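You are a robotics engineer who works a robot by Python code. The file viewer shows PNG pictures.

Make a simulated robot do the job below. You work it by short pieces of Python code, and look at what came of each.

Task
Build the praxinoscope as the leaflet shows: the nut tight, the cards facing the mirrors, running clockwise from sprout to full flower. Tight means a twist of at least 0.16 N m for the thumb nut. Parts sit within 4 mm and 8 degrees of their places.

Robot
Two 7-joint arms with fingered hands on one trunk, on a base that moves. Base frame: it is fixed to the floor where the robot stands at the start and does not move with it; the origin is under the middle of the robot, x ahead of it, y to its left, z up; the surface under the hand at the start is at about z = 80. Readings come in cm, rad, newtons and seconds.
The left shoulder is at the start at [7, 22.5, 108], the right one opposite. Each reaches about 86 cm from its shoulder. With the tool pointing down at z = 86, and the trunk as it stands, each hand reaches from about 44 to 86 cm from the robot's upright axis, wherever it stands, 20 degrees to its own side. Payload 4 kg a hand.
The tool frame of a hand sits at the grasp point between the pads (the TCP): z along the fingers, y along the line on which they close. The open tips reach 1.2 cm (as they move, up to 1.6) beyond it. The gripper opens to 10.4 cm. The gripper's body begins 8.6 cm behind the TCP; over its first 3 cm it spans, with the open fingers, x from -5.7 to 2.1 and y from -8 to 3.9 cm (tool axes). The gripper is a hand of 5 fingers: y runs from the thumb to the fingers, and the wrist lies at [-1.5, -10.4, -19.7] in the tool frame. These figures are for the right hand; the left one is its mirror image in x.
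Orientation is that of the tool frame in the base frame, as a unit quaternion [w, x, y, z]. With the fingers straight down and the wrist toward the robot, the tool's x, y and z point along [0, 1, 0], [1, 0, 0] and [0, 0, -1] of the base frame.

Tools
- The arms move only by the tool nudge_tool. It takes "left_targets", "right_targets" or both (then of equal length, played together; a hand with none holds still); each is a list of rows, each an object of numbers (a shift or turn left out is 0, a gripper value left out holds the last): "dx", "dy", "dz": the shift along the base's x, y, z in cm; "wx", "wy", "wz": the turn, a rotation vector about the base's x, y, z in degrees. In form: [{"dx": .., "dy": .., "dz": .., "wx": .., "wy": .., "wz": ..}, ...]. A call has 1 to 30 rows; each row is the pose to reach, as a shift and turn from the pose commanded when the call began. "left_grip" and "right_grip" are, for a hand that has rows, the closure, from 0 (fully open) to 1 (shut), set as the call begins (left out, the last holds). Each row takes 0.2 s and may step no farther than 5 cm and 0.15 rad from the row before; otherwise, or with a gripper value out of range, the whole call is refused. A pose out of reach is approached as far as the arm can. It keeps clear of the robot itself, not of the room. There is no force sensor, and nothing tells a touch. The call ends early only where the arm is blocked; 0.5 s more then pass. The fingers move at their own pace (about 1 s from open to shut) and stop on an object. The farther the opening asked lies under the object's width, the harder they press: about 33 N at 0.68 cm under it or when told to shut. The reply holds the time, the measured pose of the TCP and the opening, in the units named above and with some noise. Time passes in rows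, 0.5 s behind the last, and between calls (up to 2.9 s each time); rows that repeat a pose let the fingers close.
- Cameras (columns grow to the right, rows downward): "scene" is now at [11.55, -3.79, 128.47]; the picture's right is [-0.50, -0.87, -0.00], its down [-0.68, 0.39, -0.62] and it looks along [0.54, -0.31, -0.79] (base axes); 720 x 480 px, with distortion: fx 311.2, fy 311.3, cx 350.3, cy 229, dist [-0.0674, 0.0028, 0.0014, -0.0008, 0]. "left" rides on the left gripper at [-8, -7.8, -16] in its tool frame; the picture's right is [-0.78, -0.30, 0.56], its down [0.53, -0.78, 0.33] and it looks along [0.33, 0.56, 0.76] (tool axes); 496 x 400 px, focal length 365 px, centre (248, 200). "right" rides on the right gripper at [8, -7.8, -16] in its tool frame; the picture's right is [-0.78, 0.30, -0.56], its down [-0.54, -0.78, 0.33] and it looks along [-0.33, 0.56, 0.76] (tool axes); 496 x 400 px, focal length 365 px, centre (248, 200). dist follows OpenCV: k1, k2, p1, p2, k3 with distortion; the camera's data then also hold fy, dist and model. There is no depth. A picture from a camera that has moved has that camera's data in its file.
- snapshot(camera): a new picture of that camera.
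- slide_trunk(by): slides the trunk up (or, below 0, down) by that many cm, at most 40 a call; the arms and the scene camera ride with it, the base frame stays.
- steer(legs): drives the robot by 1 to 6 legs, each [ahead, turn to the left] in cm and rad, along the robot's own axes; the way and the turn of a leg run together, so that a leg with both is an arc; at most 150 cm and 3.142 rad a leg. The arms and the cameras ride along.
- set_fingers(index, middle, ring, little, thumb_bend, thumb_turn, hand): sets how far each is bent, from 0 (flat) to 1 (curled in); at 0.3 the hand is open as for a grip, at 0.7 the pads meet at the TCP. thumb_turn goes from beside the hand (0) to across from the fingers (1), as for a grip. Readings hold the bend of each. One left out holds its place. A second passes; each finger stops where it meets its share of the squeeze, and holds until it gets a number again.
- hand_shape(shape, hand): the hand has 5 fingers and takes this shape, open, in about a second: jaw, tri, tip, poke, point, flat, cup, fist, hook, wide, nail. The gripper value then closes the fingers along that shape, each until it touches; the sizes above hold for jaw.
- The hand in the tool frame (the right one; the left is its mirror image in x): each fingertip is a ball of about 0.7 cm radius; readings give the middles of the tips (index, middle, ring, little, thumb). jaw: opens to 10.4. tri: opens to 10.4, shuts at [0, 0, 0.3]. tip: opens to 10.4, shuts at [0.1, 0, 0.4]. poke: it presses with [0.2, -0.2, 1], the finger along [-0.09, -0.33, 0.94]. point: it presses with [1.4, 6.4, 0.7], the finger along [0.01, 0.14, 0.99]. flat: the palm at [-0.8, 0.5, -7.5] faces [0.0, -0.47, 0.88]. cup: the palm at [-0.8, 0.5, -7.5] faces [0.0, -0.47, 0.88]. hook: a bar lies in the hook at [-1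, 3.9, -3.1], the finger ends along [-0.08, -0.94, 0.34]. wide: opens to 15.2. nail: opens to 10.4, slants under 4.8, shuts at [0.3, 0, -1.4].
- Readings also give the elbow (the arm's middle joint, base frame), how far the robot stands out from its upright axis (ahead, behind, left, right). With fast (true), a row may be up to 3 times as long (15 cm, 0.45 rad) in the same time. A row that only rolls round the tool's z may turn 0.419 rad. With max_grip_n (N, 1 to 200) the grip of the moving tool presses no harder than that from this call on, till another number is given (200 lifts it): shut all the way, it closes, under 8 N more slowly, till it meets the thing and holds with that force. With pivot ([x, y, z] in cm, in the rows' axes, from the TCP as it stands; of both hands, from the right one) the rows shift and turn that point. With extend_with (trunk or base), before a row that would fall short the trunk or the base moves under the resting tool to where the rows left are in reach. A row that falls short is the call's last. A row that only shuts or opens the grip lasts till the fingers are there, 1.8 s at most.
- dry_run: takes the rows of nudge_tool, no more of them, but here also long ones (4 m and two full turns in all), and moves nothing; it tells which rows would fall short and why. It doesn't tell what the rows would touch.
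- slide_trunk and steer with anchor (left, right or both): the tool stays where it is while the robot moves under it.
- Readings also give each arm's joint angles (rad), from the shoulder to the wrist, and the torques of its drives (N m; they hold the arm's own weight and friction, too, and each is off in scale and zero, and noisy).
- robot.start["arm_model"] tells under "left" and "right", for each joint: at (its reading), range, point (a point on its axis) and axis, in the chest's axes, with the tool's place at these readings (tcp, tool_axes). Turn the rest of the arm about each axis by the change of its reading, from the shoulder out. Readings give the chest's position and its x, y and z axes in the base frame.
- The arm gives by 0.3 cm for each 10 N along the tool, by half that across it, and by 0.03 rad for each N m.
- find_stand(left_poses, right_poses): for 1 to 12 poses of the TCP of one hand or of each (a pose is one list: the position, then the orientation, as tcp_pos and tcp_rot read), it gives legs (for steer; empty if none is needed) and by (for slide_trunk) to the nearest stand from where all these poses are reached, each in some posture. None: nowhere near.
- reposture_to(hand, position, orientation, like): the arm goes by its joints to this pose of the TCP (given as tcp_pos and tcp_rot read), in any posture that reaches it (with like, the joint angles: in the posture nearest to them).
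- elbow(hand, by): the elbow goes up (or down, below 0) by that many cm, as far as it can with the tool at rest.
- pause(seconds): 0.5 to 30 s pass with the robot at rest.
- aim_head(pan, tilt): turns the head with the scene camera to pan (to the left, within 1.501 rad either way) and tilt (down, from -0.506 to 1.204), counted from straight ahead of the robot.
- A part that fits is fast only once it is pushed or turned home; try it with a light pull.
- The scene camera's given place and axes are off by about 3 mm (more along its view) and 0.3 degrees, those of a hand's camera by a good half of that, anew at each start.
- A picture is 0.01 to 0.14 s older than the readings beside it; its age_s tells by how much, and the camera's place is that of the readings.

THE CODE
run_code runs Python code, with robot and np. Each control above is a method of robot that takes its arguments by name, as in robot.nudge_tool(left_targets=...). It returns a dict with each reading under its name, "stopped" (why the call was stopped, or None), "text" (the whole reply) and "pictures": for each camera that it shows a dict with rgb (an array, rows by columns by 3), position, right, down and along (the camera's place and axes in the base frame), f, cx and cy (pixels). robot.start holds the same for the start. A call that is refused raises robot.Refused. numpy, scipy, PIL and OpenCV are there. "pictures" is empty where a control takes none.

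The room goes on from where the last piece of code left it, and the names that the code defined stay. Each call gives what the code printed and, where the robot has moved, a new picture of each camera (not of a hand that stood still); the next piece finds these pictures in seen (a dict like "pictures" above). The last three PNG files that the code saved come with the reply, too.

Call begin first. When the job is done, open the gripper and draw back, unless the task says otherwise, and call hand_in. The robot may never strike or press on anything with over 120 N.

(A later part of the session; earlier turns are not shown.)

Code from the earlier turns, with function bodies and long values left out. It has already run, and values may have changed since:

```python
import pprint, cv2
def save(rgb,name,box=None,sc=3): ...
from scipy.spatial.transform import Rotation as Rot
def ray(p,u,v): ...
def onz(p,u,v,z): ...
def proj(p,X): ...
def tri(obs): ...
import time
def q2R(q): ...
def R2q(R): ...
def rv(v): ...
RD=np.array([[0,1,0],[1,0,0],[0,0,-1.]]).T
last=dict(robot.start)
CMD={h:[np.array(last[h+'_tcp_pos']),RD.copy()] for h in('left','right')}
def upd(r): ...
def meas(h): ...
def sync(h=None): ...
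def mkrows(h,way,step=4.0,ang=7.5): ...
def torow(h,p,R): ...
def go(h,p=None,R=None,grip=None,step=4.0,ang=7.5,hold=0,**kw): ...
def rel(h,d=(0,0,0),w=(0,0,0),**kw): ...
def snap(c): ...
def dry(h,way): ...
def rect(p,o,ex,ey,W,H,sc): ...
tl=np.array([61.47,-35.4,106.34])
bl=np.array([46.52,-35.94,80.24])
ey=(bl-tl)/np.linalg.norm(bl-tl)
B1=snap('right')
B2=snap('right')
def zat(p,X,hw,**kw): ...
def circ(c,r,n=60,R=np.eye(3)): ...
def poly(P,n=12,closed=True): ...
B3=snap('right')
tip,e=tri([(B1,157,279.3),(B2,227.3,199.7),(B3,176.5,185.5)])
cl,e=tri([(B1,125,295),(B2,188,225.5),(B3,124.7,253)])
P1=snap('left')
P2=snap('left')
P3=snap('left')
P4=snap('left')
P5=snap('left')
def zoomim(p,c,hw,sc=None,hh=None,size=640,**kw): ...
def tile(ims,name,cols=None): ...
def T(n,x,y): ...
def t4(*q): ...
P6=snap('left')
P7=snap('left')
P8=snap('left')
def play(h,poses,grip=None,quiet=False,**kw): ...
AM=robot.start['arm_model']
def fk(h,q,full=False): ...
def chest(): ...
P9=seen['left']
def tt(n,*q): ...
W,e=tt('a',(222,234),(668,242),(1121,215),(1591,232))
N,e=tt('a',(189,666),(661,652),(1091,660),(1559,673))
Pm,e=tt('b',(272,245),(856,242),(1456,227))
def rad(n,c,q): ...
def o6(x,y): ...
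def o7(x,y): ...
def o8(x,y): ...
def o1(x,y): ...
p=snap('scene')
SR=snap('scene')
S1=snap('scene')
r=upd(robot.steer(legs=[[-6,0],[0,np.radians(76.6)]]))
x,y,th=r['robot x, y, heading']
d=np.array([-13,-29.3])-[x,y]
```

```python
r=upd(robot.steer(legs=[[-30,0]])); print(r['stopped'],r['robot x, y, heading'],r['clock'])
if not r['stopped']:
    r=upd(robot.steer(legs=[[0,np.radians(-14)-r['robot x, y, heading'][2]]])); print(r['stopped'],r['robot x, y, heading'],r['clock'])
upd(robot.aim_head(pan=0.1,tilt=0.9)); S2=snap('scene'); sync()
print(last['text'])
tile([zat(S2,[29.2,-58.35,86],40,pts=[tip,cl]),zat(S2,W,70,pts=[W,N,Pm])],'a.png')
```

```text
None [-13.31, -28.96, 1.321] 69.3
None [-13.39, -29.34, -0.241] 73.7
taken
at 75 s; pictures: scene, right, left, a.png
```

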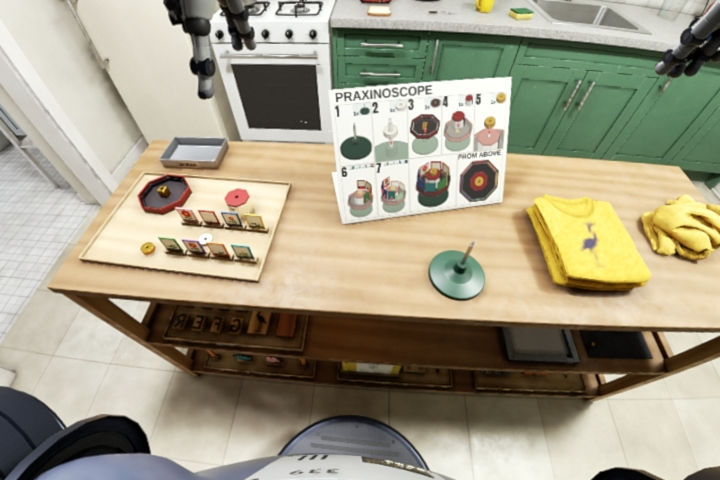

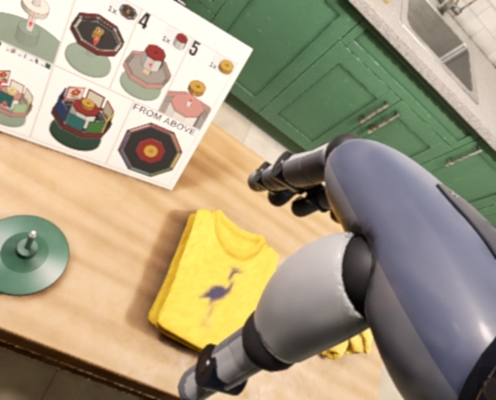

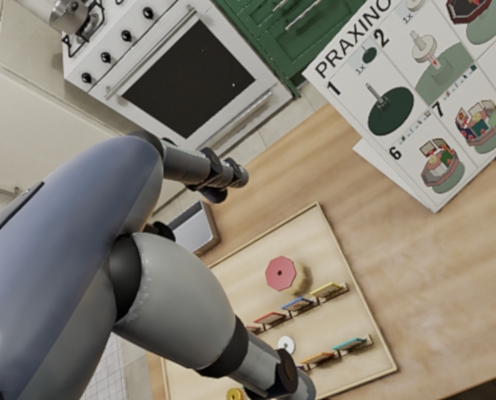

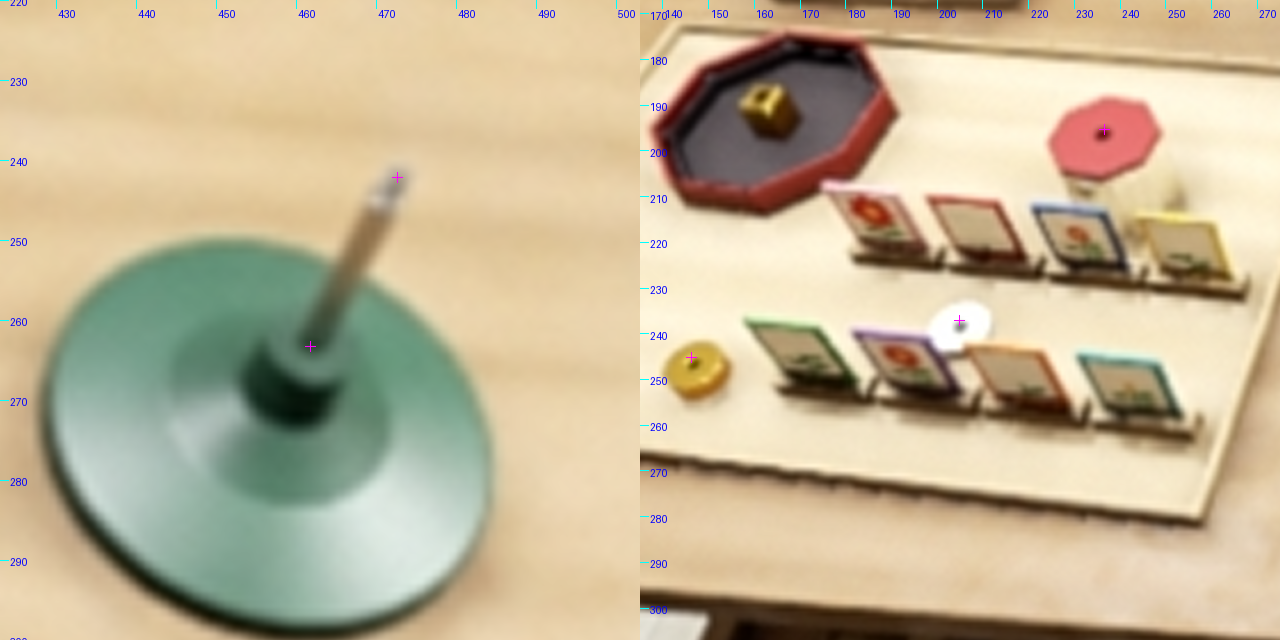

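```python
def Y(yaw,pitch=0,roll=0): # pitch>0: fingers lean forward; roll about the closing line
    return rv([0,0,yaw])@rv([0,-pitch,0])@rv([roll,0,0])@RD
def dshort(h,way):
    t=dry(h,way)['text']; return ' | '.join(l for l in t.split('\n') if 'fingertips' not in l)
print(CMD['left'][0],last['left_joint angles'])
for n,p,ys in [('washer',[45.7,-3.6,82],(-105,-15,75)),('drum',[62.4,9.4,83],(-17,27,-62)),('nut',[44.8,9.5,82],(-15,20,-60)),('prism',[54.2,-11.3,85],(-21,24,-66)),('pink',[51.5,1,86],(-15,)),('teal',[38,-13,86],(-15,)),('base',[29.2,-58.35,88],(-150,-120,-90,-60,-30,0,30,60))]:
    for y in ys:
        print(n,y,dshort('left',[(np.array(p)+[0,0,14],Y(-15)),(np.array(p)+[0,0,14],Y(y)),(p,Y(y))]))
```

```text
[ 35.42 -22.73 123.98] [2.285, 0.857, -1.553, 1.981, -1.504, 1.62, -2.011]
washer -105 left hand would fall short: row 2, 3 (row 2: joint 7 at its end (1 is at the shoulder); short by 0.0 cm and 1.239 rad; another posture of the arm reaches the last pose; with extend_with the robot looks for a place from which the rows are in reach)
washer -15 every row is in reach
washer 75 every row is in reach
drum -17 left hand would fall short: row 1, 2, 3 (row 1: joint 7 at its end (1 is at the shoulder); short by 7.9 cm and 0.0 rad; another posture of the arm reaches the last pose; with extend_with the robot looks for a place from which the rows are in reach)
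drum 27 left hand would fall short: row 1, 2 (row 1: joint 7 at its end (1 is at the shoulder); short by 7.9 cm and 0.0 rad; another posture of the arm reaches the last pose; with extend_with the robot looks for a place from which the rows are in reach)
drum -62 left hand would fall short: row 1, 2, 3 (row 1: joint 7 at its end (1 is at the shoulder); short by 7.9 cm and 0.0 rad; no clear posture reaches the last pose from here; it does with the base 10.0 cm ahead and 0.0 to the left and the trunk moved by -15.0; it does with the tool turned by [0.244, -0.471, 0.0] rad about the base axes; with extend_with the robot looks for a place from which the rows are in reach)
nut -15 every row is in reach
nut 20 every row is in reach
nut -60 left hand would fall short: row 2, 3 (row 2: joint 7 at its end (1 is at the shoulder); short by 0.0 cm and 0.785 rad; another posture of the arm reaches the last pose; with extend_with the robot looks for a place from which the rows are in reach)
prism -21 every row is in reach
prism 24 every row is in reach
prism -66 left hand would fall short: row 2, 3 (row 2: joint 7 at its end (1 is at the shoulder); short by 0.2 cm and 0.541 rad; another posture of the arm reaches the last pose; with extend_with the robot looks for a place from which the rows are in reach)
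pink -15 every row is in reach
teal -15 every row is in reach
base -150 left hand would fall short: row 2, 3 (row 2: joint 7 at its end (1 is at the shoulder); short by 0.0 cm and 1.082 rad; another posture of the arm reaches the last pose; with extend_with the robot looks for a place from which the rows are in reach)
base -120 left hand would fall short: row 2, 3 (row 2: joint 7 at its end (1 is at the shoulder); short by 0.0 cm and 0.559 rad; another posture of the arm reaches the last pose; with extend_with the robot looks for a place from which the rows are in reach)
base -90 left hand would fall short: row 3 (row 3: joint 7 at its end (1 is at the shoulder); short by 13.4 cm and 0.035 rad; another posture of the arm reaches the last pose; with extend_with the robot looks for a place from which the rows are in reach)
base -60 every row is in reach
base -30 every row is in reach
base 0 every row is in reach
base 30 left hand would fall short: row 2, 3 (row 2: the arm would meet the robot's body; short by 0.0 cm and 0.262 rad; no clear posture reaches the last pose from here; it does with the tool turned by [-0.122, 0.227, 0.0] rad about the base axes; with extend_with the robot looks for a place from which the rows are in reach)
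base 60 left hand would fall short: row 2, 3 (row 2: the arm would meet the robot's body; short by 0.1 cm and 0.768 rad; no clear posture reaches the last pose from here; it does with the tool turned by [-0.454, 0.262, 0.0] rad about the base axes; with extend_with the robot looks for a place from which the rows are in reach)
at 75 s; pictures: scene
```

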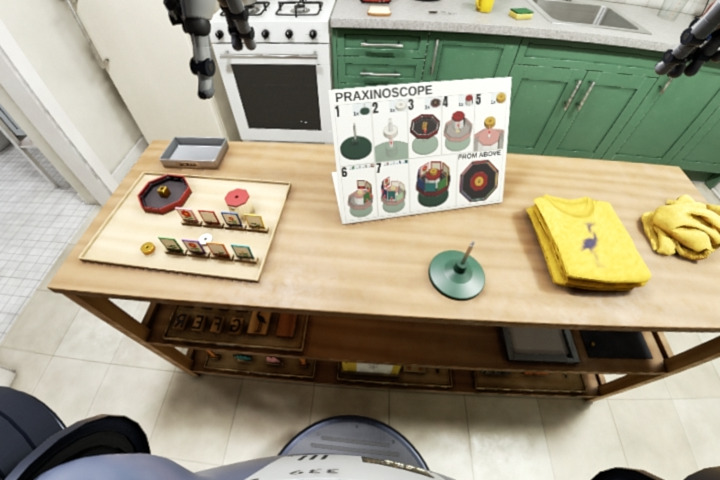

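```python
def ik(h,p,R,q0,cz=None,qn=None,it=120):
    c,Rc=chest()
    if cz is not None: c=np.array([c[0],c[1],cz])
    pl=Rc.T@(np.array(p,float)-c);Rl=Rc.T@R
    lim=np.array(AM[h]['range']);q=np.array(q0,float)
    for k in range(it):
        pp,RR,P,A=fk(h,q,True)
        e=np.r_[(pl-pp)/30,Rot.from_matrix(Rl@RR.T).as_rotvec()]
        J=np.vstack([np.cross(A,pp-P).T/30,A.T])
        Ji=J.T@np.linalg.inv(J@J.T+1e-4*np.eye(6))
        dq=Ji@e
        if qn is not None and k<it-20: dq+=(np.eye(7)-Ji@J)@(0.2*(np.array(qn)-q))
        n=np.abs(dq).max()
        if n>0.2: dq*=0.2/n
        q=np.clip(q+dq,lim[:,0]+.02,lim[:,1]-.02)
        if n<1e-4: break
    pp,RR,P,A=fk(h,q,True)
    return q,np.linalg.norm(pl-pp)+30*np.linalg.norm(Rot.from_matrix(Rl@RR.T).as_rotvec()),c+Rc@P[3]
qa=np.array([1.6,0.9,-1.2,1.6,-1.5,1.2,-1.6]);qb=np.array([1.6,0.9,-1.2,1.6,1.5,-1.2,1.2])
for cz in(108,118):
  print('chest',cz)
  for n,p,ys in [('washer',[45.7,-3.6,82],(-105,-15,75)),('drum',[62.4,9.4,83],(-17,27)),('nut',[44.8,9.5,82],(-15,)),('prism',[54.2,-11.3,85],(-21,)),('pink',[51.5,1,86],(-15,)),('teal',[38,-13,86],(-15,)),('base',[29.2,-58.35,90],(-150,-120,-90,-60,-30,0))]:
    for y in ys:
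        o=[]
        for q0 in(qa,qb):
            q,e,el=ik('left',p,Y(y),q0,cz,q0,it=60); o.append(f'{q} e={e:.1f} el={np.round(el)}')
        print(n,y,*o)
```

```text
chest 108
washer -105 [ 1.03  0.85 -0.71  1.04 -1.44  1.73 -2.98] e=55.9 el=[24. 10. 98.] [ 1.08  1.09 -1.02  1.29  1.97 -1.54 -1.46] e=0.0 el=[ 20.  16. 101.]
washer -15 [ 1.33  1.41 -1.5   1.96 -2.08  0.89 -2.44] e=0.0 el=[ 13.  21. 106.] [ 1.31  1.41 -1.48  1.97  1.06 -0.9   0.7 ] e=0.0 el=[ 13.  21. 106.]
washer 75 [ 1.47  0.98 -1.63  1.78 -2.12  1.89 -0.84] e=0.0 el=[ 24.  12. 106.] [ 1.41  0.98 -1.55  1.78  0.98 -1.92  2.28] e=0.0 el=[ 24.  12. 105.]
drum -17 [ 1.3   1.06 -1.25  0.92 -1.56  0.92 -2.98] e=14.8 el=[ 22.  14. 104.] [ 1.28  1.07 -1.24  0.94  1.57 -0.92 -0.26] e=0.0 el=[ 22.  15. 104.]
drum 27 [ 1.46  1.06 -1.57  1.15 -2.11  1.05 -2.17] e=0.0 el=[ 23.  14. 106.] [ 1.42  1.06 -1.5   1.15  1.01 -1.07  0.96] e=0.0 el=[ 23.  14. 105.]
nut -15 [ 1.31  1.64 -1.52  1.79 -1.72  0.73 -2.94] e=0.0 el=[  6.  24. 108.] [ 1.31  1.64 -1.52  1.79  1.42 -0.73  0.2 ] e=0.0 el=[  6.  24. 108.]
prism -21 [ 1.44  1.08 -1.5   1.65 -1.95  0.96 -2.6 ] e=0.0 el=[ 22.  15. 106.] [ 1.41  1.08 -1.45  1.65  1.18 -0.98  0.53] e=0.0 el=[ 22.  15. 105.]
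pink -15 [ 1.39  1.36 -1.43  1.7  -1.84  0.93 -2.75] e=0.0 el=[ 15.  20. 107.] [ 1.37  1.36 -1.41  1.7   1.29 -0.94  0.39] e=0.0 el=[ 15.  20. 107.]
teal -15 [ 1.4   1.32 -1.47  2.31 -2.2   1.2  -2.07] e=0.0 el=[ 16.  20. 106.] [ 1.37  1.32 -1.44  2.31  0.94 -1.21  1.07] e=0.0 el=[ 16.  20. 106.]
base -150 [ 1.61 -0.37 -1.06  0.16 -1.35  1.75 -2.98] e=65.8 el=[ 25. -29. 110.] [ 1.43 -0.28 -1.15  0.75  1.77 -1.64 -1.33] e=0.0 el=[ 26. -27. 104.]
base -120 [ 1.37 -0.14 -1.16  1.08 -1.54  1.36 -2.98] e=29.8 el=[ 28. -22. 102.] [ 1.4  -0.07 -1.25  1.17  1.68 -1.29 -0.68] e=0.0 el=[ 29. -20. 103.]
base -90 [ 1.57  0.04 -1.51  1.44 -1.63  0.98 -2.98] e=2.7 el=[ 31. -17. 108.] [ 1.5   0.04 -1.43  1.44  1.44 -1.05  0.07] e=0.0 el=[ 31. -17. 106.]
base -60 [ 1.66  0.01 -1.62  1.58 -1.97  1.08 -2.26] e=0.0 el=[ 30. -18. 111.] [ 1.61  0.01 -1.56  1.58  1.14 -1.13  0.86] e=0.0 el=[ 30. -18. 109.]
base -30 [ 1.73 -0.12 -1.67  1.55 -2.06  1.35 -1.67] e=0.0 el=[ 29. -22. 113.] [ 1.67 -0.11 -1.61  1.55  1.03 -1.41  1.44] e=0.0 el=[ 29. -22. 111.]
base 0 [ 1.77 -0.29 -1.71  1.36 -1.96  1.62 -1.25] e=0.0 el=[ 26. -27. 114.] [ 1.71 -0.28 -1.65  1.36  1.11 -1.68  1.86] e=0.0 el=[ 26. -27. 112.]
chest 118
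washer -105 [ 0.98  0.75 -0.82  0.77 -1.45  1.57 -2.98] e=64.1 el=[ 25.   7. 105.] [ 0.91  1.01 -1.03  1.17  1.93 -1.41 -1.62] e=0.0 el=[ 20.  14. 107.]
washer -15 [ 1.17  1.33 -1.62  1.85 -2.33  0.68 -2.26] e=0.0 el=[ 15.  20. 114.] [ 1.13  1.33 -1.58  1.85  0.82 -0.68  0.87] e=0.0 el=[ 15.  20. 114.]
washer 75 [ 1.29  0.92 -1.69  1.67 -2.23  1.72 -0.76] e=0.0 el=[ 25.  11. 112.] [ 1.23  0.92 -1.6   1.67  0.87 -1.75  2.35] e=0.0 el=[ 24.  11. 111.]
drum -17 [ 1.08  0.95 -1.12  0.75 -1.53  0.78 -2.98] e=19.9 el=[ 23.  12. 109.] [ 1.08  0.97 -1.17  0.8   1.63 -0.76 -0.39] e=0.0 el=[ 22.  13. 109.]
drum 27 [ 1.3   0.98 -1.63  1.03 -2.14  0.84 -2.07] e=0.0 el=[ 24.  12. 112.] [ 1.25  0.98 -1.54  1.03  0.96 -0.86  1.05] e=0.0 el=[ 23.  13. 112.]
nut -15 [ 1.15  1.53 -1.65  1.68 -1.86  0.45 -2.83] e=0.0 el=[  9.  23. 117.] [ 1.14  1.53 -1.64  1.68  1.28 -0.45  0.31] e=0.0 el=[  9.  23. 117.]
prism -21 [ 1.31  1.03 -1.61  1.57 -2.09  0.74 -2.51] e=0.0 el=[ 23.  14. 113.] [ 1.26  1.03 -1.54  1.57  1.04 -0.77  0.61] e=0.0 el=[ 22.  14. 112.]
pink -15 [ 1.26  1.31 -1.56  1.63 -1.97  0.68 -2.66] e=0.0 el=[ 16.  20. 115.] [ 1.23  1.31 -1.53  1.63  1.17 -0.69  0.48] e=0.0 el=[ 16.  20. 115.]
teal -15 [ 1.2   1.27 -1.6   2.22 -2.52  1.03 -1.92] e=0.0 el=[ 17.  19. 114.] [ 1.15  1.27 -1.55  2.22  0.62 -1.04  1.21] e=0.0 el=[ 16.  19. 113.]
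base -150 [ 1.38 -0.3  -1.16  0.25 -1.4   1.65 -2.98] e=67.6 el=[ 26. -27. 113.] [ 1.27 -0.29 -1.23  0.69  1.71 -1.53 -1.45] e=0.0 el=[ 25. -27. 110.]
base -120 [ 1.25 -0.13 -1.29  1.02 -1.55  1.21 -2.98] e=33.8 el=[ 27. -22. 108.] [ 1.25 -0.07 -1.34  1.13  1.62 -1.17 -0.78] e=0.0 el=[ 28. -20. 108.]
base -90 [ 1.49  0.03 -1.72  1.41 -1.68  0.76 -2.98] e=2.6 el=[ 30. -17. 115.] [ 1.36  0.04 -1.56  1.41  1.33 -0.89  0.05] e=0.0 el=[ 30. -17. 111.]
base -60 [ 1.49 -0.   -1.74  1.54 -2.17  0.97 -2.19] e=0.0 el=[ 30. -18. 115.] [ 1.43  0.01 -1.67  1.54  0.93 -1.02  0.91] e=0.0 el=[ 30. -18. 113.]
base -30 [ 1.53 -0.14 -1.78  1.51 -2.26  1.28 -1.6 ] e=0.0 el=[ 29. -22. 116.] [ 1.46 -0.12 -1.71  1.51  0.81 -1.34  1.49] e=0.0 el=[ 29. -22. 114.]
base 0 [ 1.56 -0.31 -1.82  1.33 -2.14  1.55 -1.19] e=0.0 el=[ 26. -28. 117.] [ 1.48 -0.3  -1.75  1.33  0.91 -1.62  1.91] e=0.0 el=[ 26. -27. 115.]
at 75 s; pictures: none, as the robot has not moved
```

```python
def repost(h,p,R,like):
    r=upd(robot.reposture_to(hand=h,position=[float(x) for x in p],orientation=R2q(R),like=[float(x) for x in like]))
    CMD[h]=[np.array(p,float),R.copy()]
    print(r['stopped'],meas(h)[0],np.degrees(Rot.from_matrix(meas(h)[1]@R.T).as_rotvec()),r[h+'_joint angles'],r[h+'_elbow']); return r
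go('left',[38,-8,124],Y(-15))
q,e,el=ik('left',[38,-8,120],Y(-15),qb,None,qb);print(q,e,el)
repost('left',[38,-8,120],Y(-15),q)
r=upd(robot.slide_trunk(by=-10)); print(r['stopped'],r['chest position'],r['left_tcp_pos'],r['right_tcp_pos'],r['right_joint angles']); sync()
```

```text
left at [ 38.25  -7.77 124.25] err [0.25 0.23 0.25] [-0.02 -0.16 -0.11] w 10.37 t 76.1
[ 1.84  1.26 -1.11  2.04  1.52 -1.7   0.73] 0.0007091265573983306 [ 16.82  18.9  121.94]
None [ 38.02  -7.95 119.91] [ 0.07 -0.09 -0.02] [1.738, 1.267, -1.016, 2.058, 1.503, -1.71, 0.728] [16.61, 18.77, 121.88]
None [-13.39, -28.86, 108.68] [38.05, -7.98, 109.97] [20.29, -67.98, 116.1] [1.948, 1.154, -1.018, 2.011, 1.602, -1.89, 0.831]
at 83 s; pictures: scene, right, left
```

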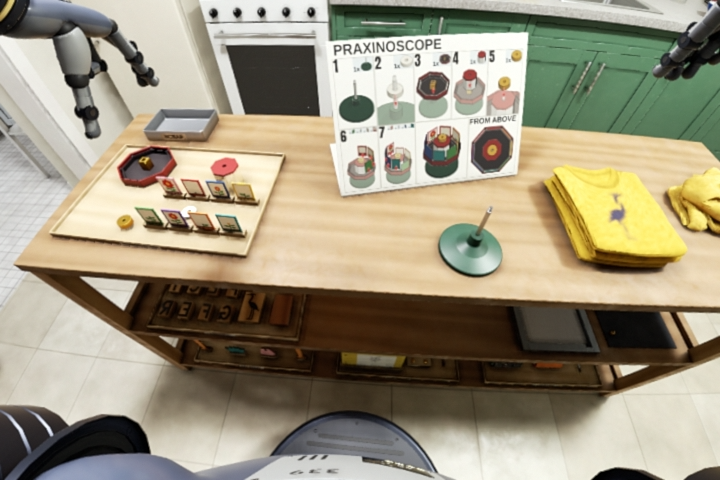

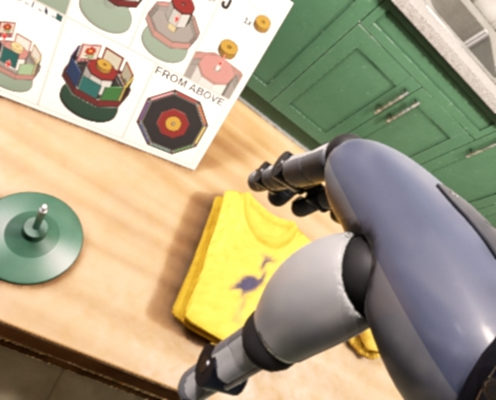

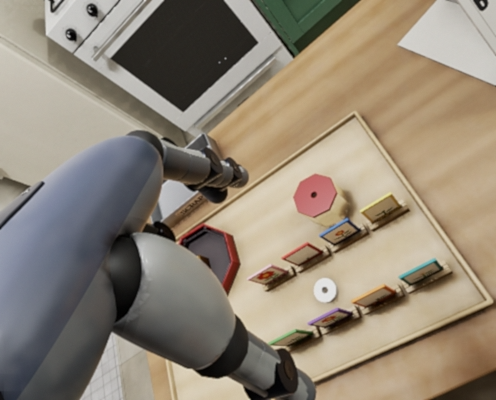

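```python
def camR(p): return np.array([p['right'],p['down'],p['along']],float).T
MN={}
for h in('left','right'):
    ts=[];Rs=[]
    for src in (robot.start,):
        p=src['pictures'][h];t=np.array(src[h+'_tcp_pos']);R=q2R(src[h+'_tcp_rot'])
        ts.append(R.T@(p['position']-t));Rs.append(R.T@camR(p))
    p=snap(h);t,R=meas(h);ts.append(R.T@(p['position']-t));Rs.append(R.T@camR(p))
    MN[h]=(np.mean(ts,0),Rot.from_matrix(Rs).mean().as_matrix());print(ts,MN[h][1])
def viewpose(h,X,R,uv,d):
    t,Rm=MN[h];v=np.array([(uv[0]-248)/365.4,(uv[1]-200)/365.4,1]);v/=np.linalg.norm(v)
    return np.array(X,float)-R@(Rm@v*d+t)
def handpts(h,p,R):
    s=1 if h=='left' else -1
    B=[[x*s,y,z] for x in(-2.4,5.8) for y in(-6.8,7.4) for z in(-12.9,1.1)]+[[(-8+a)*s,-7.8+b,-16+c] for a in(-3,3) for b in(-3,3) for c in(-3,3)]+[[1.5*s+a,-10.4+b,-19.7+c] for a in(-5,5) for b in(-5,5) for c in(-5,5)]
    return np.array(p)+np.array(B)@R.T
ln=np.array([-0.866,-0.03,0.497])
def clear(h,p,R):
    B=handpts(h,p,R); return round(((B-bl)@ln).min(),1),round(B[:,2].min(),1)
CV={'left':[],'right':[]}
for h,X,uv,lst in [('left',[52,-50,90],(350,150),[(-15,0,0,36),(-45,0,0,36),(-75,0,0,36),(-100,10,0,38),(-75,25,-20,34),(-45,25,0,32),(-15,25,0,32),(10,20,20,36),(-30,15,-25,34),(-30,10,25,36),(-50,40,0,40),(-30,10,0,48)]),
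                   ('right',[52,-60,90],(140,150),[(-15,0,0,36),(15,0,0,36),(45,0,0,36),(70,10,0,38),(45,25,20,34),(15,25,0,32),(-15,25,0,32),(0,15,25,34),(10,10,-25,36),(30,40,0,40),(10,10,0,48)])]:
    q=np.array(last[h+'_joint angles'])
    for yw,pt,ro,d in lst:
        R=Y(yw,pt,ro);p=viewpose(h,X,R,uv,d);q2,e,el=ik(h,p,R,q,None,qb if h=='left' else q,it=60)
        print(h,(yw,pt,ro,d),p,clear(h,p,R),q2,round(e,1),np.round(el));CV[h].append((p,R))
```

```text
[array([ -8.04,  -7.78, -16.17]), array([ -7.99,  -7.75, -16.3 ])] [[-0.78  0.54  0.33]
 [-0.3  -0.78  0.56]
 [ 0.56  0.33  0.76]]
[array([  8.01,  -7.84, -15.97]), array([  7.94,  -7.73, -15.96])] [[-0.78 -0.54 -0.33]
 [ 0.3  -0.78  0.56]
 [-0.56  0.33  0.76]]
left (-15, 0, 0, 36) [ 41.96 -40.6  103.73] (np.float64(7.6), np.float64(102.6)) [ 1.85  0.37 -1.47  1.67  1.23 -1.56  1.26] 0.0 [ 30.  -6. 118.]
left (-45, 0, 0, 36) [ 48.01 -36.84 103.73] (np.float64(1.8), np.float64(102.6)) [ 1.73  0.53 -1.35  1.5   1.41 -1.3   0.46] 0.0 [ 30.  -1. 114.]
left (-75, 0, 0, 36) [ 55.12 -36.61 103.73] (np.float64(-2.6), np.float64(102.6)) [ 1.65  0.32 -1.15  0.87  1.66 -1.4  -0.51] 0.0 [ 32.  -8. 112.]
left (-100, 10, 0, 38) [ 61.03 -35.64 102.86] (np.float64(-8.5), np.float64(100.6)) [ 1.73  0.06 -1.    0.05  1.81 -1.66 -1.39] 4.8 [ 30. -16. 115.]
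left (-75, 25, -20, 34) [ 58.37 -33.97  93.58] (np.float64(-9.8), np.float64(88.0)) [ 1.38  0.27 -0.78  0.4   1.93 -1.42 -1.05] 0.0 [ 31.  -9. 104.]
left (-45, 25, 0, 32) [ 47.24 -35.83  95.24] (np.float64(-0.0), np.float64(91.4)) [ 1.42  0.81 -1.38  1.94  0.78 -0.82  0.84] 0.0 [ 27.   8. 105.]
left (-15, 25, 0, 32) [ 40.79 -40.11  95.24] (np.float64(6.2), np.float64(91.4)) [ 1.58  0.44 -1.58  2.08  0.5  -1.61  1.6 ] 0.0 [ 31.  -4. 109.]
left (10, 20, 20, 36) [ 35.44 -51.5  100.06] (np.float64(13.6), np.float64(96.0)) [ 1.95 -0.38 -1.8   1.17  1.17 -1.99  1.7 ] 0.2 [ 23. -29. 119.]
left (-30, 15, -25, 34) [ 46.48 -34.05  95.03] (np.float64(-1.5), np.float64(89.9)) [ 1.37  0.88 -1.31  1.87  1.15 -0.76  0.9 ] 0.0 [ 26.  10. 105.]
left (-30, 10, 25, 36) [ 39.41 -42.65 102.85] (np.float64(11.1), np.float64(99.7)) [ 1.94  0.2  -1.63  1.79  1.02 -1.65  1.15] 0.0 [ 30. -11. 120.]
left (-50, 40, 0, 40) [ 42.72 -29.13  93.85] (np.float64(4.4), np.float64(88.6)) [ 1.    1.13 -1.15  2.2   0.42 -0.47  0.94] 0.0 [ 19.  16. 101.]
left (-30, 10, 0, 48) [ 35.42 -33.53 110.1 ] (np.float64(16.3), np.float64(107.8)) [ 1.91  0.68 -1.29  2.08  1.3  -1.52  1.13] 0.0 [ 28.   4. 118.]
right (-15, 0, 0, 36) [ 38.72 -63.66 104.18] (np.float64(12.2), np.float64(103.1)) [ 1.69  0.82 -1.25  1.75  1.2  -1.56  0.89] 0.0 [  6. -80. 112.]
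right (15, 0, 0, 36) [ 42.33 -69.81 104.18] (np.float64(8.6), np.float64(103.1)) [ 1.61  0.83 -1.14  1.39  1.48 -1.38  0.04] 0.0 [  5. -80. 110.]
right (45, 0, 0, 36) [ 48.53 -73.33 104.18] (np.float64(2.6), np.float64(103.1)) [ 1.71  0.43 -1.03  0.42  1.62 -1.59 -0.98] 0.0 [ 15. -71. 114.]
right (70, 10, 0, 38) [ 53.19 -76.95 103.36] (np.float64(-0.0), np.float64(101.1)) [ 1.72  0.42 -0.99  0.25  1.79 -1.8  -1.42] 10.7 [ 15. -71. 114.]
right (45, 25, 20, 34) [ 49.99 -77.4   93.91] (np.float64(-2.8), np.float64(88.3)) [ 1.46  0.52 -0.85  0.26  2.03 -1.67 -1.19] 6.8 [ 13. -74. 107.]
right (15, 25, 0, 32) [ 40.93 -70.3   95.72] (np.float64(7.4), np.float64(91.8)) [ 1.3   1.19 -1.22  1.78  1.38 -0.61  0.13] 0.0 [ -6. -85. 106.]
right (-15, 25, 0, 32) [ 37.26 -63.38  95.72] (np.float64(11.0), np.float64(91.8)) [ 1.36  1.04 -1.31  2.2   0.52 -1.29  1.26] 0.0 [ -1. -83. 105.]
right (0, 15, 25, 34) [ 39.42 -71.65  95.28] (np.float64(7.2), np.float64(90.2)) [ 1.21  1.18 -1.08  1.63  1.74 -0.77  0.16] 0.0 [ -6. -85. 105.]
right (10, 10, -25, 36) [ 37.84 -62.83 103.49] (np.float64(13.2), np.float64(100.3)) [ 1.68  0.88 -1.33  2.02  0.94 -1.45  0.59] 0.0 [  4. -81. 112.]
right (30, 40, 0, 40) [ 36.35 -76.96  94.39] (np.float64(11.8), np.float64(89.2)) [ 0.42  0.87  0.05  1.57  1.8  -1.04 -0.84] 0.0 [ -8. -79.  90.]
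right (10, 10, 0, 48) [ 31.14 -70.42 110.65] (np.float64(22.5), np.float64(108.4)) [ 1.67  1.19 -1.05  1.84  1.56 -1.36  0.27] 0.0 [ -6. -85. 111.]
at 83 s; pictures: none, as the robot has not moved
```

```python
def shot(h,c=None):
    p=dict(snap(c or h)); p['h']=c or h
    p['tcp']={hh:meas(hh) for hh in('left','right')}; p['cmd']={hh:(CMD[hh][0].copy(),CMD[hh][1].copy()) for hh in CMD}
    p['q']={hh:np.array(last[hh+'_joint angles']) for hh in CMD}; p['chest']=chest(); p['tips']={hh:np.array(last[hh+'_fingertips']) for hh in CMD}
    return p
def safego(h,p,R,**kw):
    t=dry(h,[(p,R)])['text']
    if 'every row is in reach' not in t: print('NOT',t.split('\n')[0]); return False
    go(h,p,R,**kw); return True
CAL={'left':[],'right':[]}
for h,X,uv,lst in [('left',[52,-50,90],(350,150),[(-15,0,0,36),(-45,0,0,36),(-75,0,0,36),(-90,15,10,38),(-65,25,-15,34),(-45,25,0,32),(-15,25,0,32),(5,15,15,36),(-30,15,-25,34),(-30,10,25,36),(-50,40,0,40),(-30,10,0,46)]),
                   ('right',[52,-60,90],(140,150),[(-15,0,0,36),(15,0,0,36),(40,0,0,36),(55,15,-10,40),(35,25,15,34),(15,25,0,32),(-15,25,0,32),(0,15,25,34),(10,10,-25,36),(25,35,0,38),(10,10,0,46)])]:
    if h=='right': go('left',[36,-15,108],Y(-15))
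    for yw,pt,ro,d in lst:
        R=Y(yw,pt,ro)
        while clear(h,viewpose(h,X,R,uv,d),R)[0]<6: d+=1
        p=viewpose(h,X,R,uv,d)
        B=handpts(h,p,R); near=B[np.linalg.norm(B[:,:2]-tip[:2],axis=1)<12]
        if len(near) and near[:,2].min()<96: print('skip spindle',yw); continue
        if safego(h,p,R,hold=2): CAL[h].append(shot(h))
tile([zoomim(p,(248,200),248,hh=200,sc=0.8) for p in CAL['left']+CAL['right']],'a.png',cols=5)
```

```text
left at [ 41.83 -40.59 103.58] err [-0.13  0.01 -0.15] [-0.07  0.09 -0.11] w 10.37 t 86.1
left at [ 45.28 -34.53 108.84] err [-0.2   0.15  0.12] [-0.04  0.11 -0.08] w 10.37 t 87.4
left at [ 52.11 -28.16 117.01] err [-0.06  0.08 -0.04] [ 0.3   0.39 -0.05] w 10.37 t 88.7
left at [ 51.66 -17.15 115.91] err [-0.05  0.23  0.15] [0.22 0.3  0.17] w 10.37 t 90.5
left at [ 48.06  -6.27 110.57] err [-0.14 -0.01  0.04] [0.01 0.01 0.01] w 10.37 t 92.4
left at [ 42.35 -31.34  99.55] err [ 0.18 -0.09  0.15] [-0.21  0.51 -0.07] w 10.37 t 94.6
left at [ 40.84 -40.35  95.38] err [ 0.05 -0.24  0.14] [0.08 0.37 0.19] w 10.37 t 96.2
left at [ 36.18 -48.76 101.36] err [-0.06 -0.1   0.07] [-0.35  0.12  0.16] w 10.37 t 97.9
left at [ 41.11 -27.01 101.87] err [-0.1   0.02  0.21] [0.06 0.08 0.21] w 10.37 t 100.5
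left at [ 39.34 -42.69 102.74] err [-0.07 -0.04 -0.11] [0.17 0.54 0.14] w 10.37 t 102.7
left at [ 40.84 -27.16  94.74] err [ 0.06 -0.15  0.04] [-0.14  0.2  -0.02] w 10.37 t 105.1
left at [ 36.68 -34.06 108.78] err [0.03 0.09 0.13] [ 0.02  0.08 -0.03] w 10.37 t 106.9
left at [ 35.75 -15.01 108.02] err [-0.25 -0.01  0.02] [-0.   -0.   -0.11] w 10.37 t 108.5
right at [ 38.55 -63.64 104.18] err [-0.17  0.02  0.  ] [0.09 0.07 0.37] w 10.34 t 110.4
right at [ 42.28 -69.85 103.97] err [-0.05 -0.04 -0.21] [-0.07 -0.09  0.21] w 10.34 t 111.9
right at [ 46.15 -74.06 106.79] err [ 0.08 -0.09  0.1 ] [-0.16  0.2   0.1 ] w 10.34 t 113.8
right at [ 44.69 -77.52 104.19] err [ 0.18 -0.35  0.01] [-0.04 -0.05  0.1 ] w 10.34 t 115.3
right at [ 42.26 -80.81  98.22] err [ 0.12 -0.05 -0.08] [ 0.13 -0.24  0.18] w 10.34 t 116.7
right at [ 40.77 -70.23  95.73] err [-0.16  0.07  0.01] [-0.14  0.    0.29] w 10.34 t 118.2
skip spindle -15
skip spindle 0
right at [ 37.78 -63.07 103.47] err [-0.06 -0.24 -0.02] [0.08 0.11 0.29] w 10.34 t 119.8
right at [ 36.98 -74.71  95.48] err [-0.07 -0.11 -0.06] [-0.08  0.19 -0.18] w 10.35 t 121.6
right at [ 32.42 -70.22 109.22] err [-0.07  0.02  0.02] [-0.04 -0.1  -0.15] w 10.35 t 123.2
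at 123 s; pictures: scene, right, left, a.png
```

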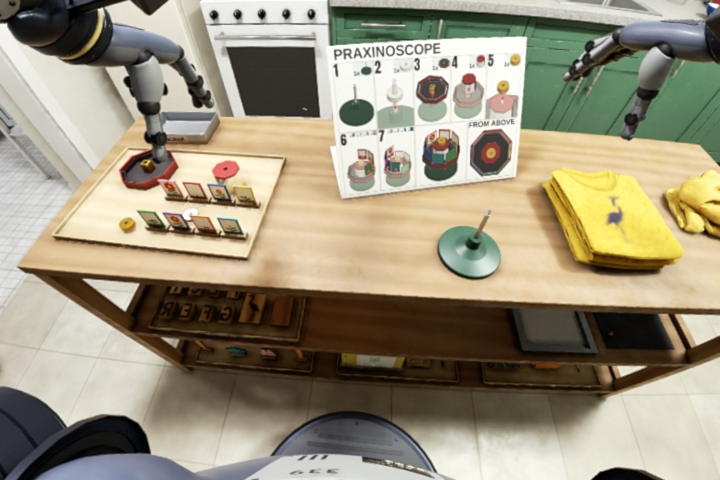

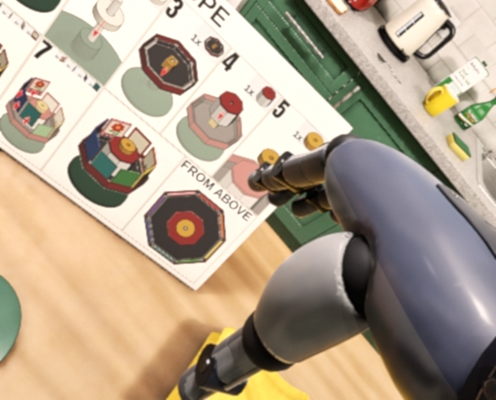

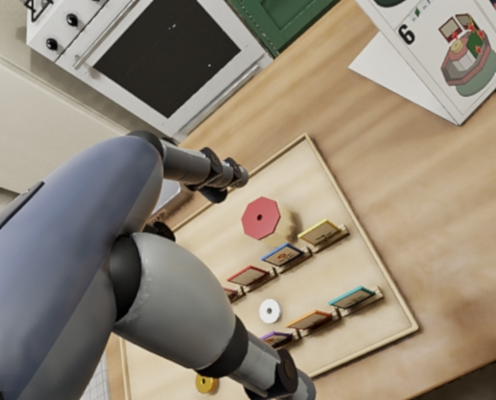

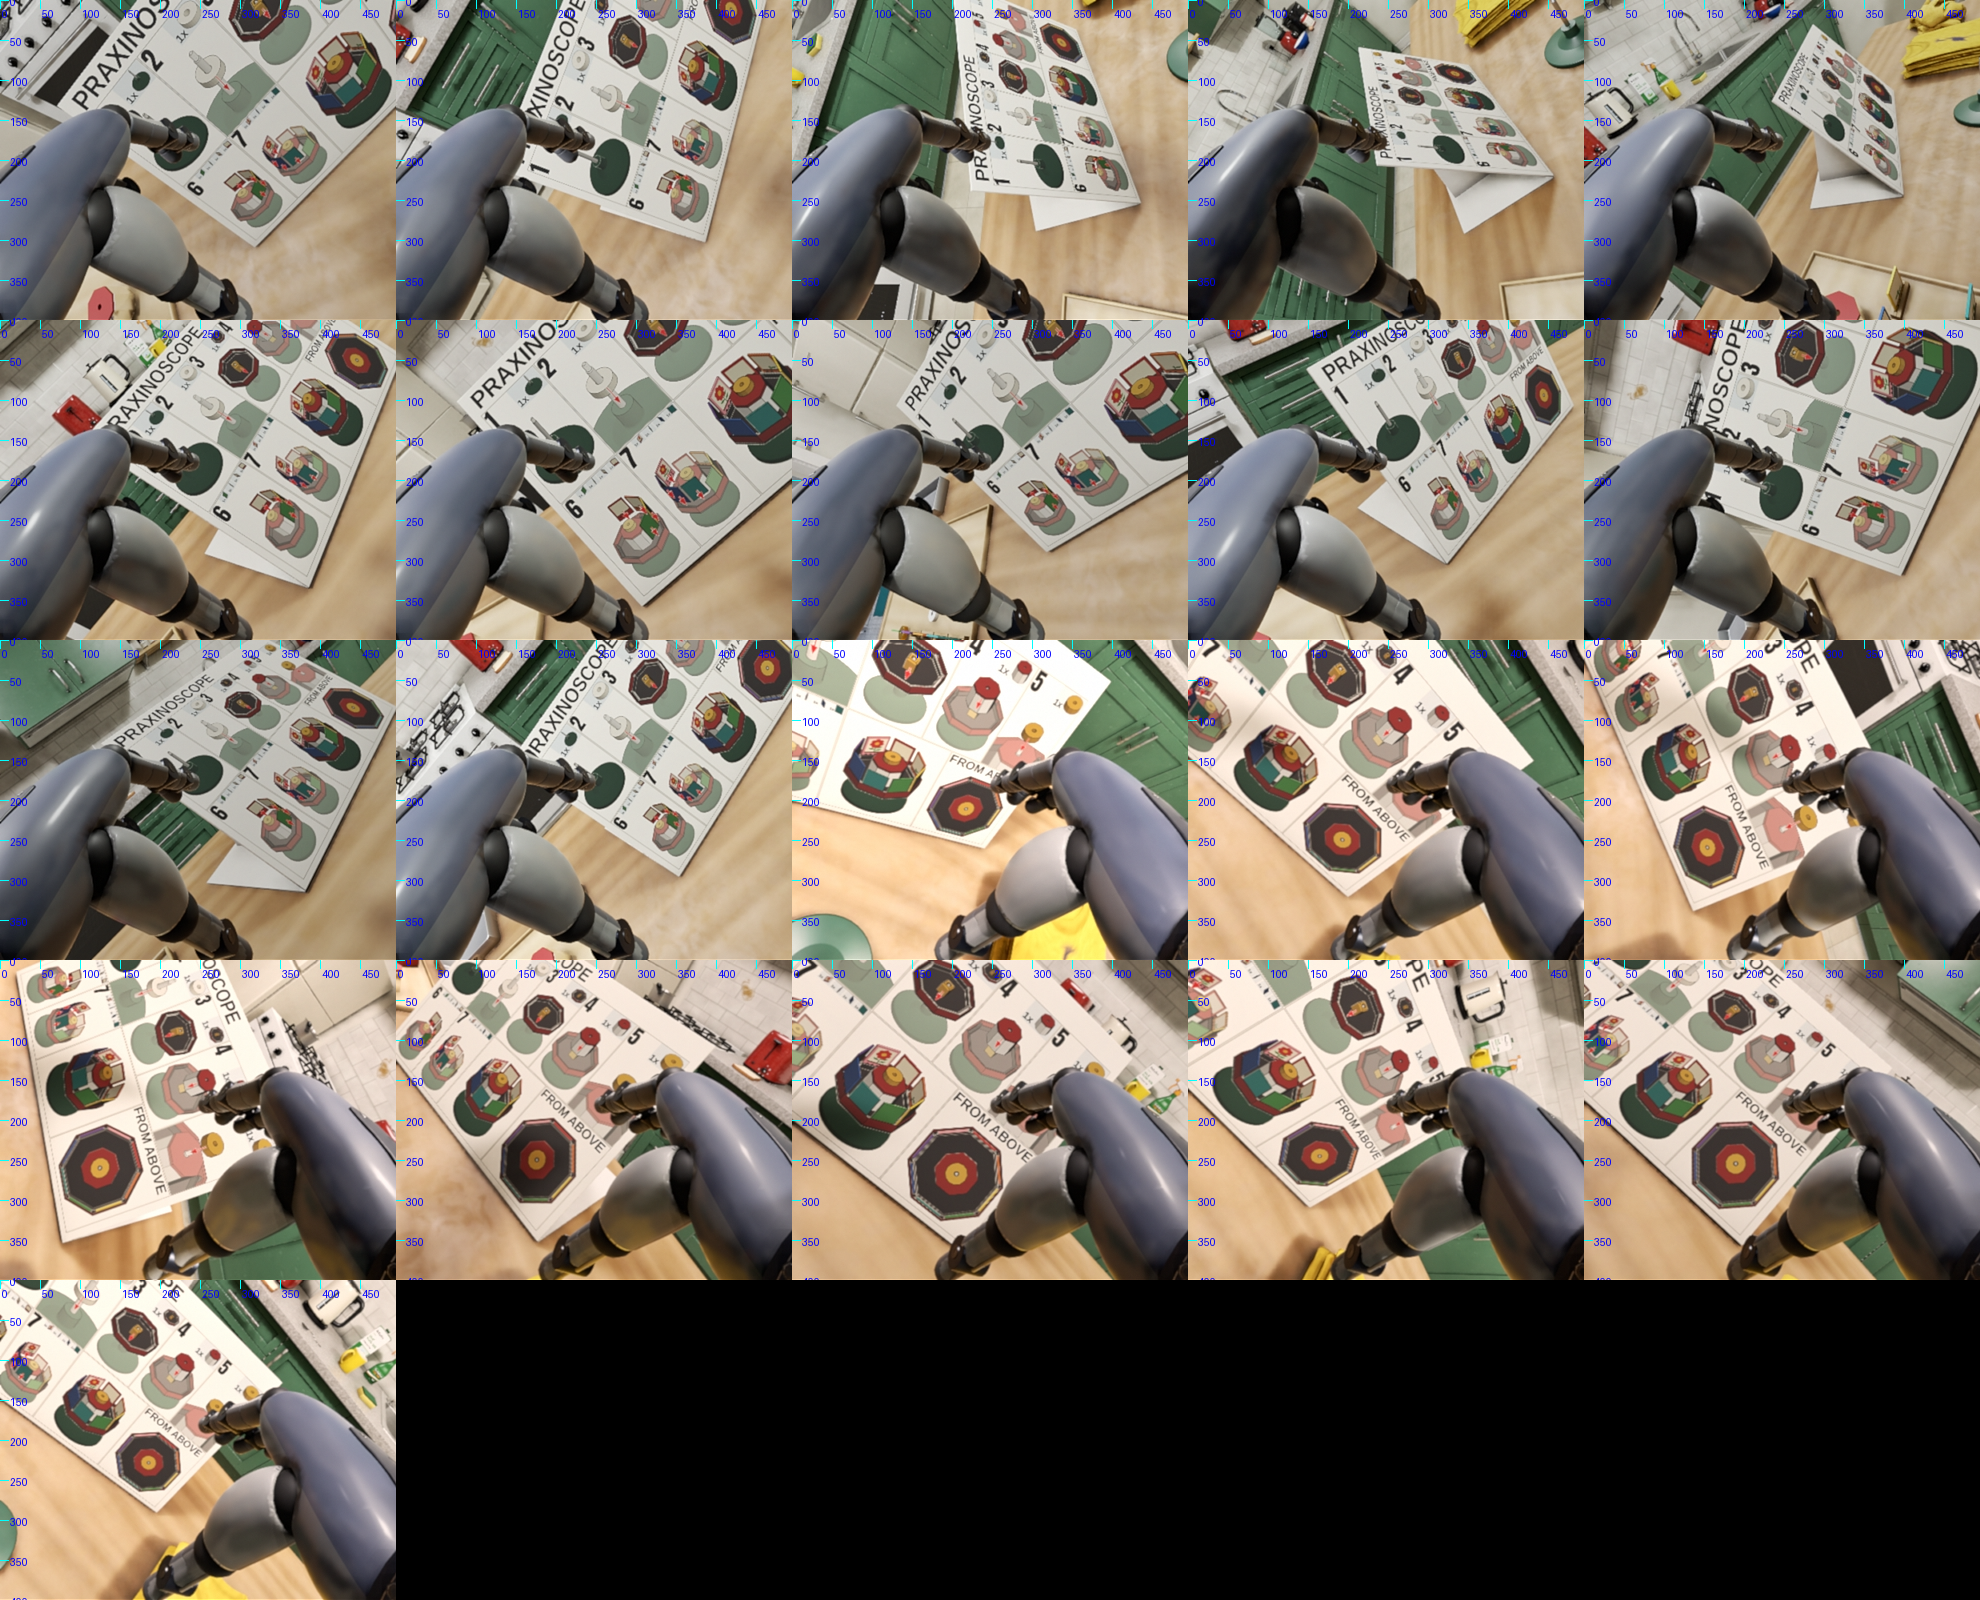

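```python
from scipy.optimize import least_squares
from scipy.sparse import lil_matrix
V=CAL['left']+CAL['right']
def handmask(h):
    m=np.ones((400,496),np.uint8)
    P=np.array([[0,215],[70,145],[135,120],[255,155],[255,215],[190,225],[260,330],[330,370],[330,400],[0,400]])
    if h=='right': P[:,0]=495-P[:,0]
    cv2.fillPoly(m,[P.astype(np.int32)],0); return m
ex=np.array([0.03,-1,0.]);ex-=ey*(ex@ey);ex/=np.linalg.norm(ex)
SC=14
def rectm(p,o,ex,ey):
    g=rect(p,o,ex,ey,41,29.5,SC);q=dict(p);q['rgb']=handmask(p['h'])*255;m=rect(q,o,ex,ey,41,29.5,SC)
    return cv2.cvtColor(g.astype(np.uint8),cv2.COLOR_RGB2GRAY),(m>250).astype(np.uint8)
def tracks(Vs,o,ex,ey,search):
    RR=[rectm(p,o,ex,ey) for p in Vs];hw=16;tr=[];used=[]
    for ref in (11,20,0,12,6,17):
        g,m=RR[ref];me=cv2.erode(m,np.ones((2*hw+3,)*2),borderValue=0)
        for c in cv2.goodFeaturesToTrack(g,120,0.03,20,mask=me,blockSize=15)[:,0]:
            x,y=int(c[0]),int(c[1])
            if any(abs(x-a)<18 and abs(y-b)<18 for a,b in used): continue
            tp=g[y-hw:y+hw+1,x-hw:x+hw+1];ob=[]
            for i,(g2,m2) in enumerate(RR):
                s=hw+search
                if x-s<0 or y-s<0 or x+s+1>g2.shape[1] or y+s+1>g2.shape[0]: continue
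                C=cv2.matchTemplate(g2[y-s:y+s+1,x-s:x+s+1],tp,cv2.TM_CCOEFF_NORMED);_,mx,_,(a,b)=cv2.minMaxLoc(C)
                if mx<0.88 or min(a,b)==0 or max(a,b)==2*search: continue
                xx,yy=x+a-search,y+b-search
                if m2[yy-hw:yy+hw+1,xx-hw:xx+hw+1].min()==0: continue
                gx=(C[b,a+1]-C[b,a-1])/2;gy=(C[b+1,a]-C[b-1,a])/2
                H=np.array([[C[b,a+1]+C[b,a-1]-2*mx,(C[b+1,a+1]+C[b-1,a-1]-C[b+1,a-1]-C[b-1,a+1])/4],[0,C[b+1,a]+C[b-1,a]-2*mx]]);H[1,0]=H[0,1]
                if np.linalg.eigvalsh(H).max()>-0.004: continue
                d=-np.linalg.solve(H,[gx,gy])
                if np.abs(d).max()>1: continue
                X=o+ex*(xx+d[0])/SC+ey*(yy+d[1])/SC
                ob.append((i,proj(Vs[i],X)[0]))
            if len(ob)>=4: tr.append((np.array([x,y])/SC,ob));used.append((x,y))
    return tr
TR=tracks(V,tl,ex,ey,16);print(len(TR),sum(len(t[1]) for t in TR),np.bincount([i for t in TR for i,_ in t[1]]))
def BA(TR,o,ex,ey):
    nv=len(V);npt=len(TR)
    vi=np.array([i for t in TR for i,_ in t[1]]);pi=np.array([k for k,t in enumerate(TR) for _ in t[1]]);uv=np.array([u for t in TR for _,u in t[1]])
    n=np.cross(ex,ey);P0=np.array([p['position'] for p in V]);RC=np.array([camR(p) for p in V]);hi=np.array([0 if p['h']=='left' else 1 for p in V])
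    def unpack(x):
        M=x[:12].reshape(2,6);pl=x[12:15];D=x[15:15+6*nv].reshape(nv,6);ab=x[15+6*nv:].reshape(npt,2)
        X=o+ab[:,:1]*ex+ab[:,1:]*ey+np.outer(pl[0]+pl[1]*(ab[:,0]-20)/20+pl[2]*(ab[:,1]-15)/15,n)
        Rd=Rot.from_rotvec(D[:,3:]).as_matrix()
        Pc=P0+D[:,:3]+np.einsum('nij,nj->ni',RC,M[hi,:3]);Rc=Rd@RC@Rot.from_rotvec(M[hi,3:]).as_matrix()
        return M,pl,D,X,Pc,Rc
    def f(x):
        M,pl,D,X,Pc,Rc=unpack(x)
        c=np.einsum('nji,nj->ni',Rc[vi],X[pi]-Pc[vi])
        r=(c[:,:2]/c[:,2:]*365.4+[248,200]-uv)/0.3
        r=r/np.sqrt(np.sqrt(1+(r**2).sum(1,keepdims=True)/4))
        return np.r_[r.ravel(),(D/([.09]*3+[.002]*3)).ravel(),(M/([.2,.2,.4]+[.004]*3)).ravel()]
    x0=np.r_[np.zeros(15+6*nv),np.array([t[0] for t in TR]).ravel()]
    sol=least_squares(f,x0,x_scale='jac',max_nfev=30)
    cov=np.linalg.inv(sol.jac.T@sol.jac)
    return unpack(sol.x),np.sqrt(np.diag(cov))[:12].reshape(2,6),np.sqrt(np.mean(sol.fun[:2*len(vi)]**2))*.3
t0=time.time();(M,pl,D,X,Pc,Rc),sd,rms=BA(TR,tl,ex,ey);print(time.time()-t0,rms)
print(M[:,:3],np.degrees(M[:,3:]),sd[:,:3],np.degrees(sd[:,3:]),pl,sep='\n');print(np.c_[D[:,:3],np.degrees(D[:,3:])])
```

```text
96 1383 [56 69 83 60 40 84 52 54 84 61 92 78 45 54 64 78 88 48 54 68 71]
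4.728622674942017 0.06812477095231712
[[ 0.25  0.05  0.4 ]
 [ 0.13 -0.09 -0.24]]
[[-0.04 -0.15 -0.05]
 [ 0.04  0.06  0.01]]
[[0.07 0.07 0.12]
 [0.08 0.08 0.12]]
[[0.07 0.07 0.07]
 [0.08 0.07 0.07]]
[-0.26  0.08 -0.05]
[[ 0.02 -0.03 -0.03  0.04  0.    0.07]
 [-0.08 -0.01 -0.01  0.    0.07 -0.07]
 [ 0.04  0.06  0.03 -0.01 -0.04  0.  ]
 [-0.05  0.01 -0.06  0.1   0.07 -0.03]
 [-0.01 -0.06  0.03 -0.01  0.02  0.  ]
 [ 0.06  0.1  -0.02 -0.01 -0.01  0.03]
 [ 0.01 -0.01 -0.06  0.06  0.02 -0.02]
 [ 0.05 -0.04  0.03  0.06  0.03 -0.05]
 [ 0.02  0.08 -0.07  0.08  0.05  0.06]
 [ 0.01 -0.02  0.03 -0.03 -0.06  0.  ]
 [-0.   -0.01 -0.02 -0.11 -0.01  0.03]
 [ 0.   -0.05  0.05 -0.06 -0.06 -0.05]
 [ 0.09 -0.03 -0.09  0.02 -0.    0.01]
 [ 0.01  0.02 -0.04 -0.03 -0.05  0.04]
 [-0.03 -0.04  0.05 -0.    0.01 -0.02]
 [ 0.05  0.04  0.08  0.01 -0.09 -0.  ]
 [-0.01  0.09  0.01 -0.08 -0.07  0.02]
 [-0.03 -0.04 -0.02  0.02  0.06 -0.04]
 [-0.04 -0.08  0.03 -0.03  0.01 -0.04]
 [-0.03  0.01  0.02  0.08 -0.01  0.01]
 [-0.07  0.03  0.03  0.12  0.05  0.02]]
at 123 s; pictures: none, as the robot has not moved
```

```python
MC={'left':M[0].copy(),'right':M[1].copy()}
LEAF=dict(X=X.copy(),Pc=Pc.copy(),Rc=Rc.copy())
def fix(p,h):
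    if p.get('fixed') or h=='scene': return p
    R=camR(p);p['position']=np.array(p['position'])+R@MC[h][:3];R=R@Rot.from_rotvec(MC[h][3:]).as_matrix()
    p['right'],p['down'],p['along']=R.T;p['fixed']=True;p['h']=h;return p
# nominal mount from all calibration views
for h in MN:
    ts=[p['tcp'][h][1].T@(p['position']-p['tcp'][h][0]) for p in CAL[h]];Rs=[p['tcp'][h][1].T@camR(p) for p in CAL[h]]
    Rm=Rot.from_matrix(Rs).mean().as_matrix();print(h,np.mean(ts,0),np.std(ts,0),np.degrees(Rot.from_matrix(np.array(Rs)@Rm.T).as_rotvec()).std(0))
    MN[h]=(np.mean(ts,0)+Rm@MC[h][:3],Rm@Rot.from_rotvec(MC[h][3:]).as_matrix());print(MN[h][0])
for p in (P1,P2,P3,P4,P5,P6,P7,P8,P9): fix(p,'left')
for p in (B1,B2,B3): fix(p,'right')
_shot=shot
def shot(h): return fix(_shot(h),h)
tip,e=tri([(B1,157,279.3),(B2,227.3,199.7),(B3,176.5,185.5)]);print(tip,e)
sh,e=tri([(B1,151.8,282.2),(B2,222,203.3),(B3,169,195.3)]);print(sh,e)
cl,e=tri([(B1,125,295),(B2,188,225.5),(B3,124.7,253)]);print(cl,e)
W,e=tri([(P1,371.6,245.2),(P6,334.1,302.3),(P7,321.5,224.7),(P9,456.1,259.9)]);print(W,e)
Pm,e=tt('b',(272,245),(856,242),(1456,227));print('prism',Pm,e)
for n,o in dict(blueL=[o6(452,686),o7(402,456),o8(496,380),o1(966,415)],blueR=[o6(645,622),o7(536,390),o8(645,305),o1(1099,369)],holderBR=[o6(739,729),o7(645,534),o8(751,459)],holderTR=[o6(732,706),o7(638,507),o8(743,432)],traycorner=[o6(812,68),o7(752,123),o8(838,48)]).items(): print(n,*tri(o))
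def tool2cam(h):
    t,R=MN[h];return dict(position=t,right=R[:,0],down=R[:,1],along=R[:,2],f=365.4,cx=248,cy=200)
def ball(p,c,r=0.7):
    d=np.array(c)-p['position'];d/=np.linalg.norm(d);a=np.cross(d,[0.3,0.2,1]);a/=np.linalg.norm(a);return circ(c,r,30,np.array([a,np.cross(d,a),d]).T)
rel('left',grip=0.7,hold=1); p=shot('left'); q=tool2cam('left');q['rgb']=p['rgb']
tile([zoomim(q,(255,270),70,lines=[ball(q,c) for c in p['tips']['left'][[0,1,4]]],size=800,gain=0.7)],'a.png')
```

```text
left [ -8.01  -7.71 -16.17] [0.07 0.08 0.06] [0.06 0.08 0.09]
[ -8.04  -7.6  -15.72]
right [  8.02  -7.76 -15.98] [0.08 0.07 0.1 ] [0.05 0.11 0.09]
[  8.05  -7.78 -16.27]
[ 29.27 -58.38  92.28] [0.05, 0.06, 0.03]
[ 29.27 -58.39  91.31] [0.09, 0.12, 0.06]
[ 29.25 -58.39  84.89] [0.09, 0.13, 0.05]
[45.75 -3.62 81.71] [0.07, 0.02, 0.11, 0.02]
prism [ 54.15 -11.26  85.77] [0.08, 0.0, 0.09]
blueL [49.16 -8.32 86.36] [0.04, 0.13, 0.03, 0.05]
blueR [ 48.15 -12.09  86.38] [0.06, 0.08, 0.03, 0.07]
holderBR [ 47.36 -12.44  80.8 ] [0.02, 0.05, 0.04]
holderTR [ 47.63 -12.62  81.53] [0.06, 0.1, 0.05]
traycorner [ 61.82 -23.17  80.57] [0.11, 0.05, 0.13]
left at [ 35.86 -14.99 108.02] err [-0.14  0.01  0.02] [ 0.16 -0.02 -0.11] w 2.88 t 124.9
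at 125 s; pictures: scene, left, a.png
```

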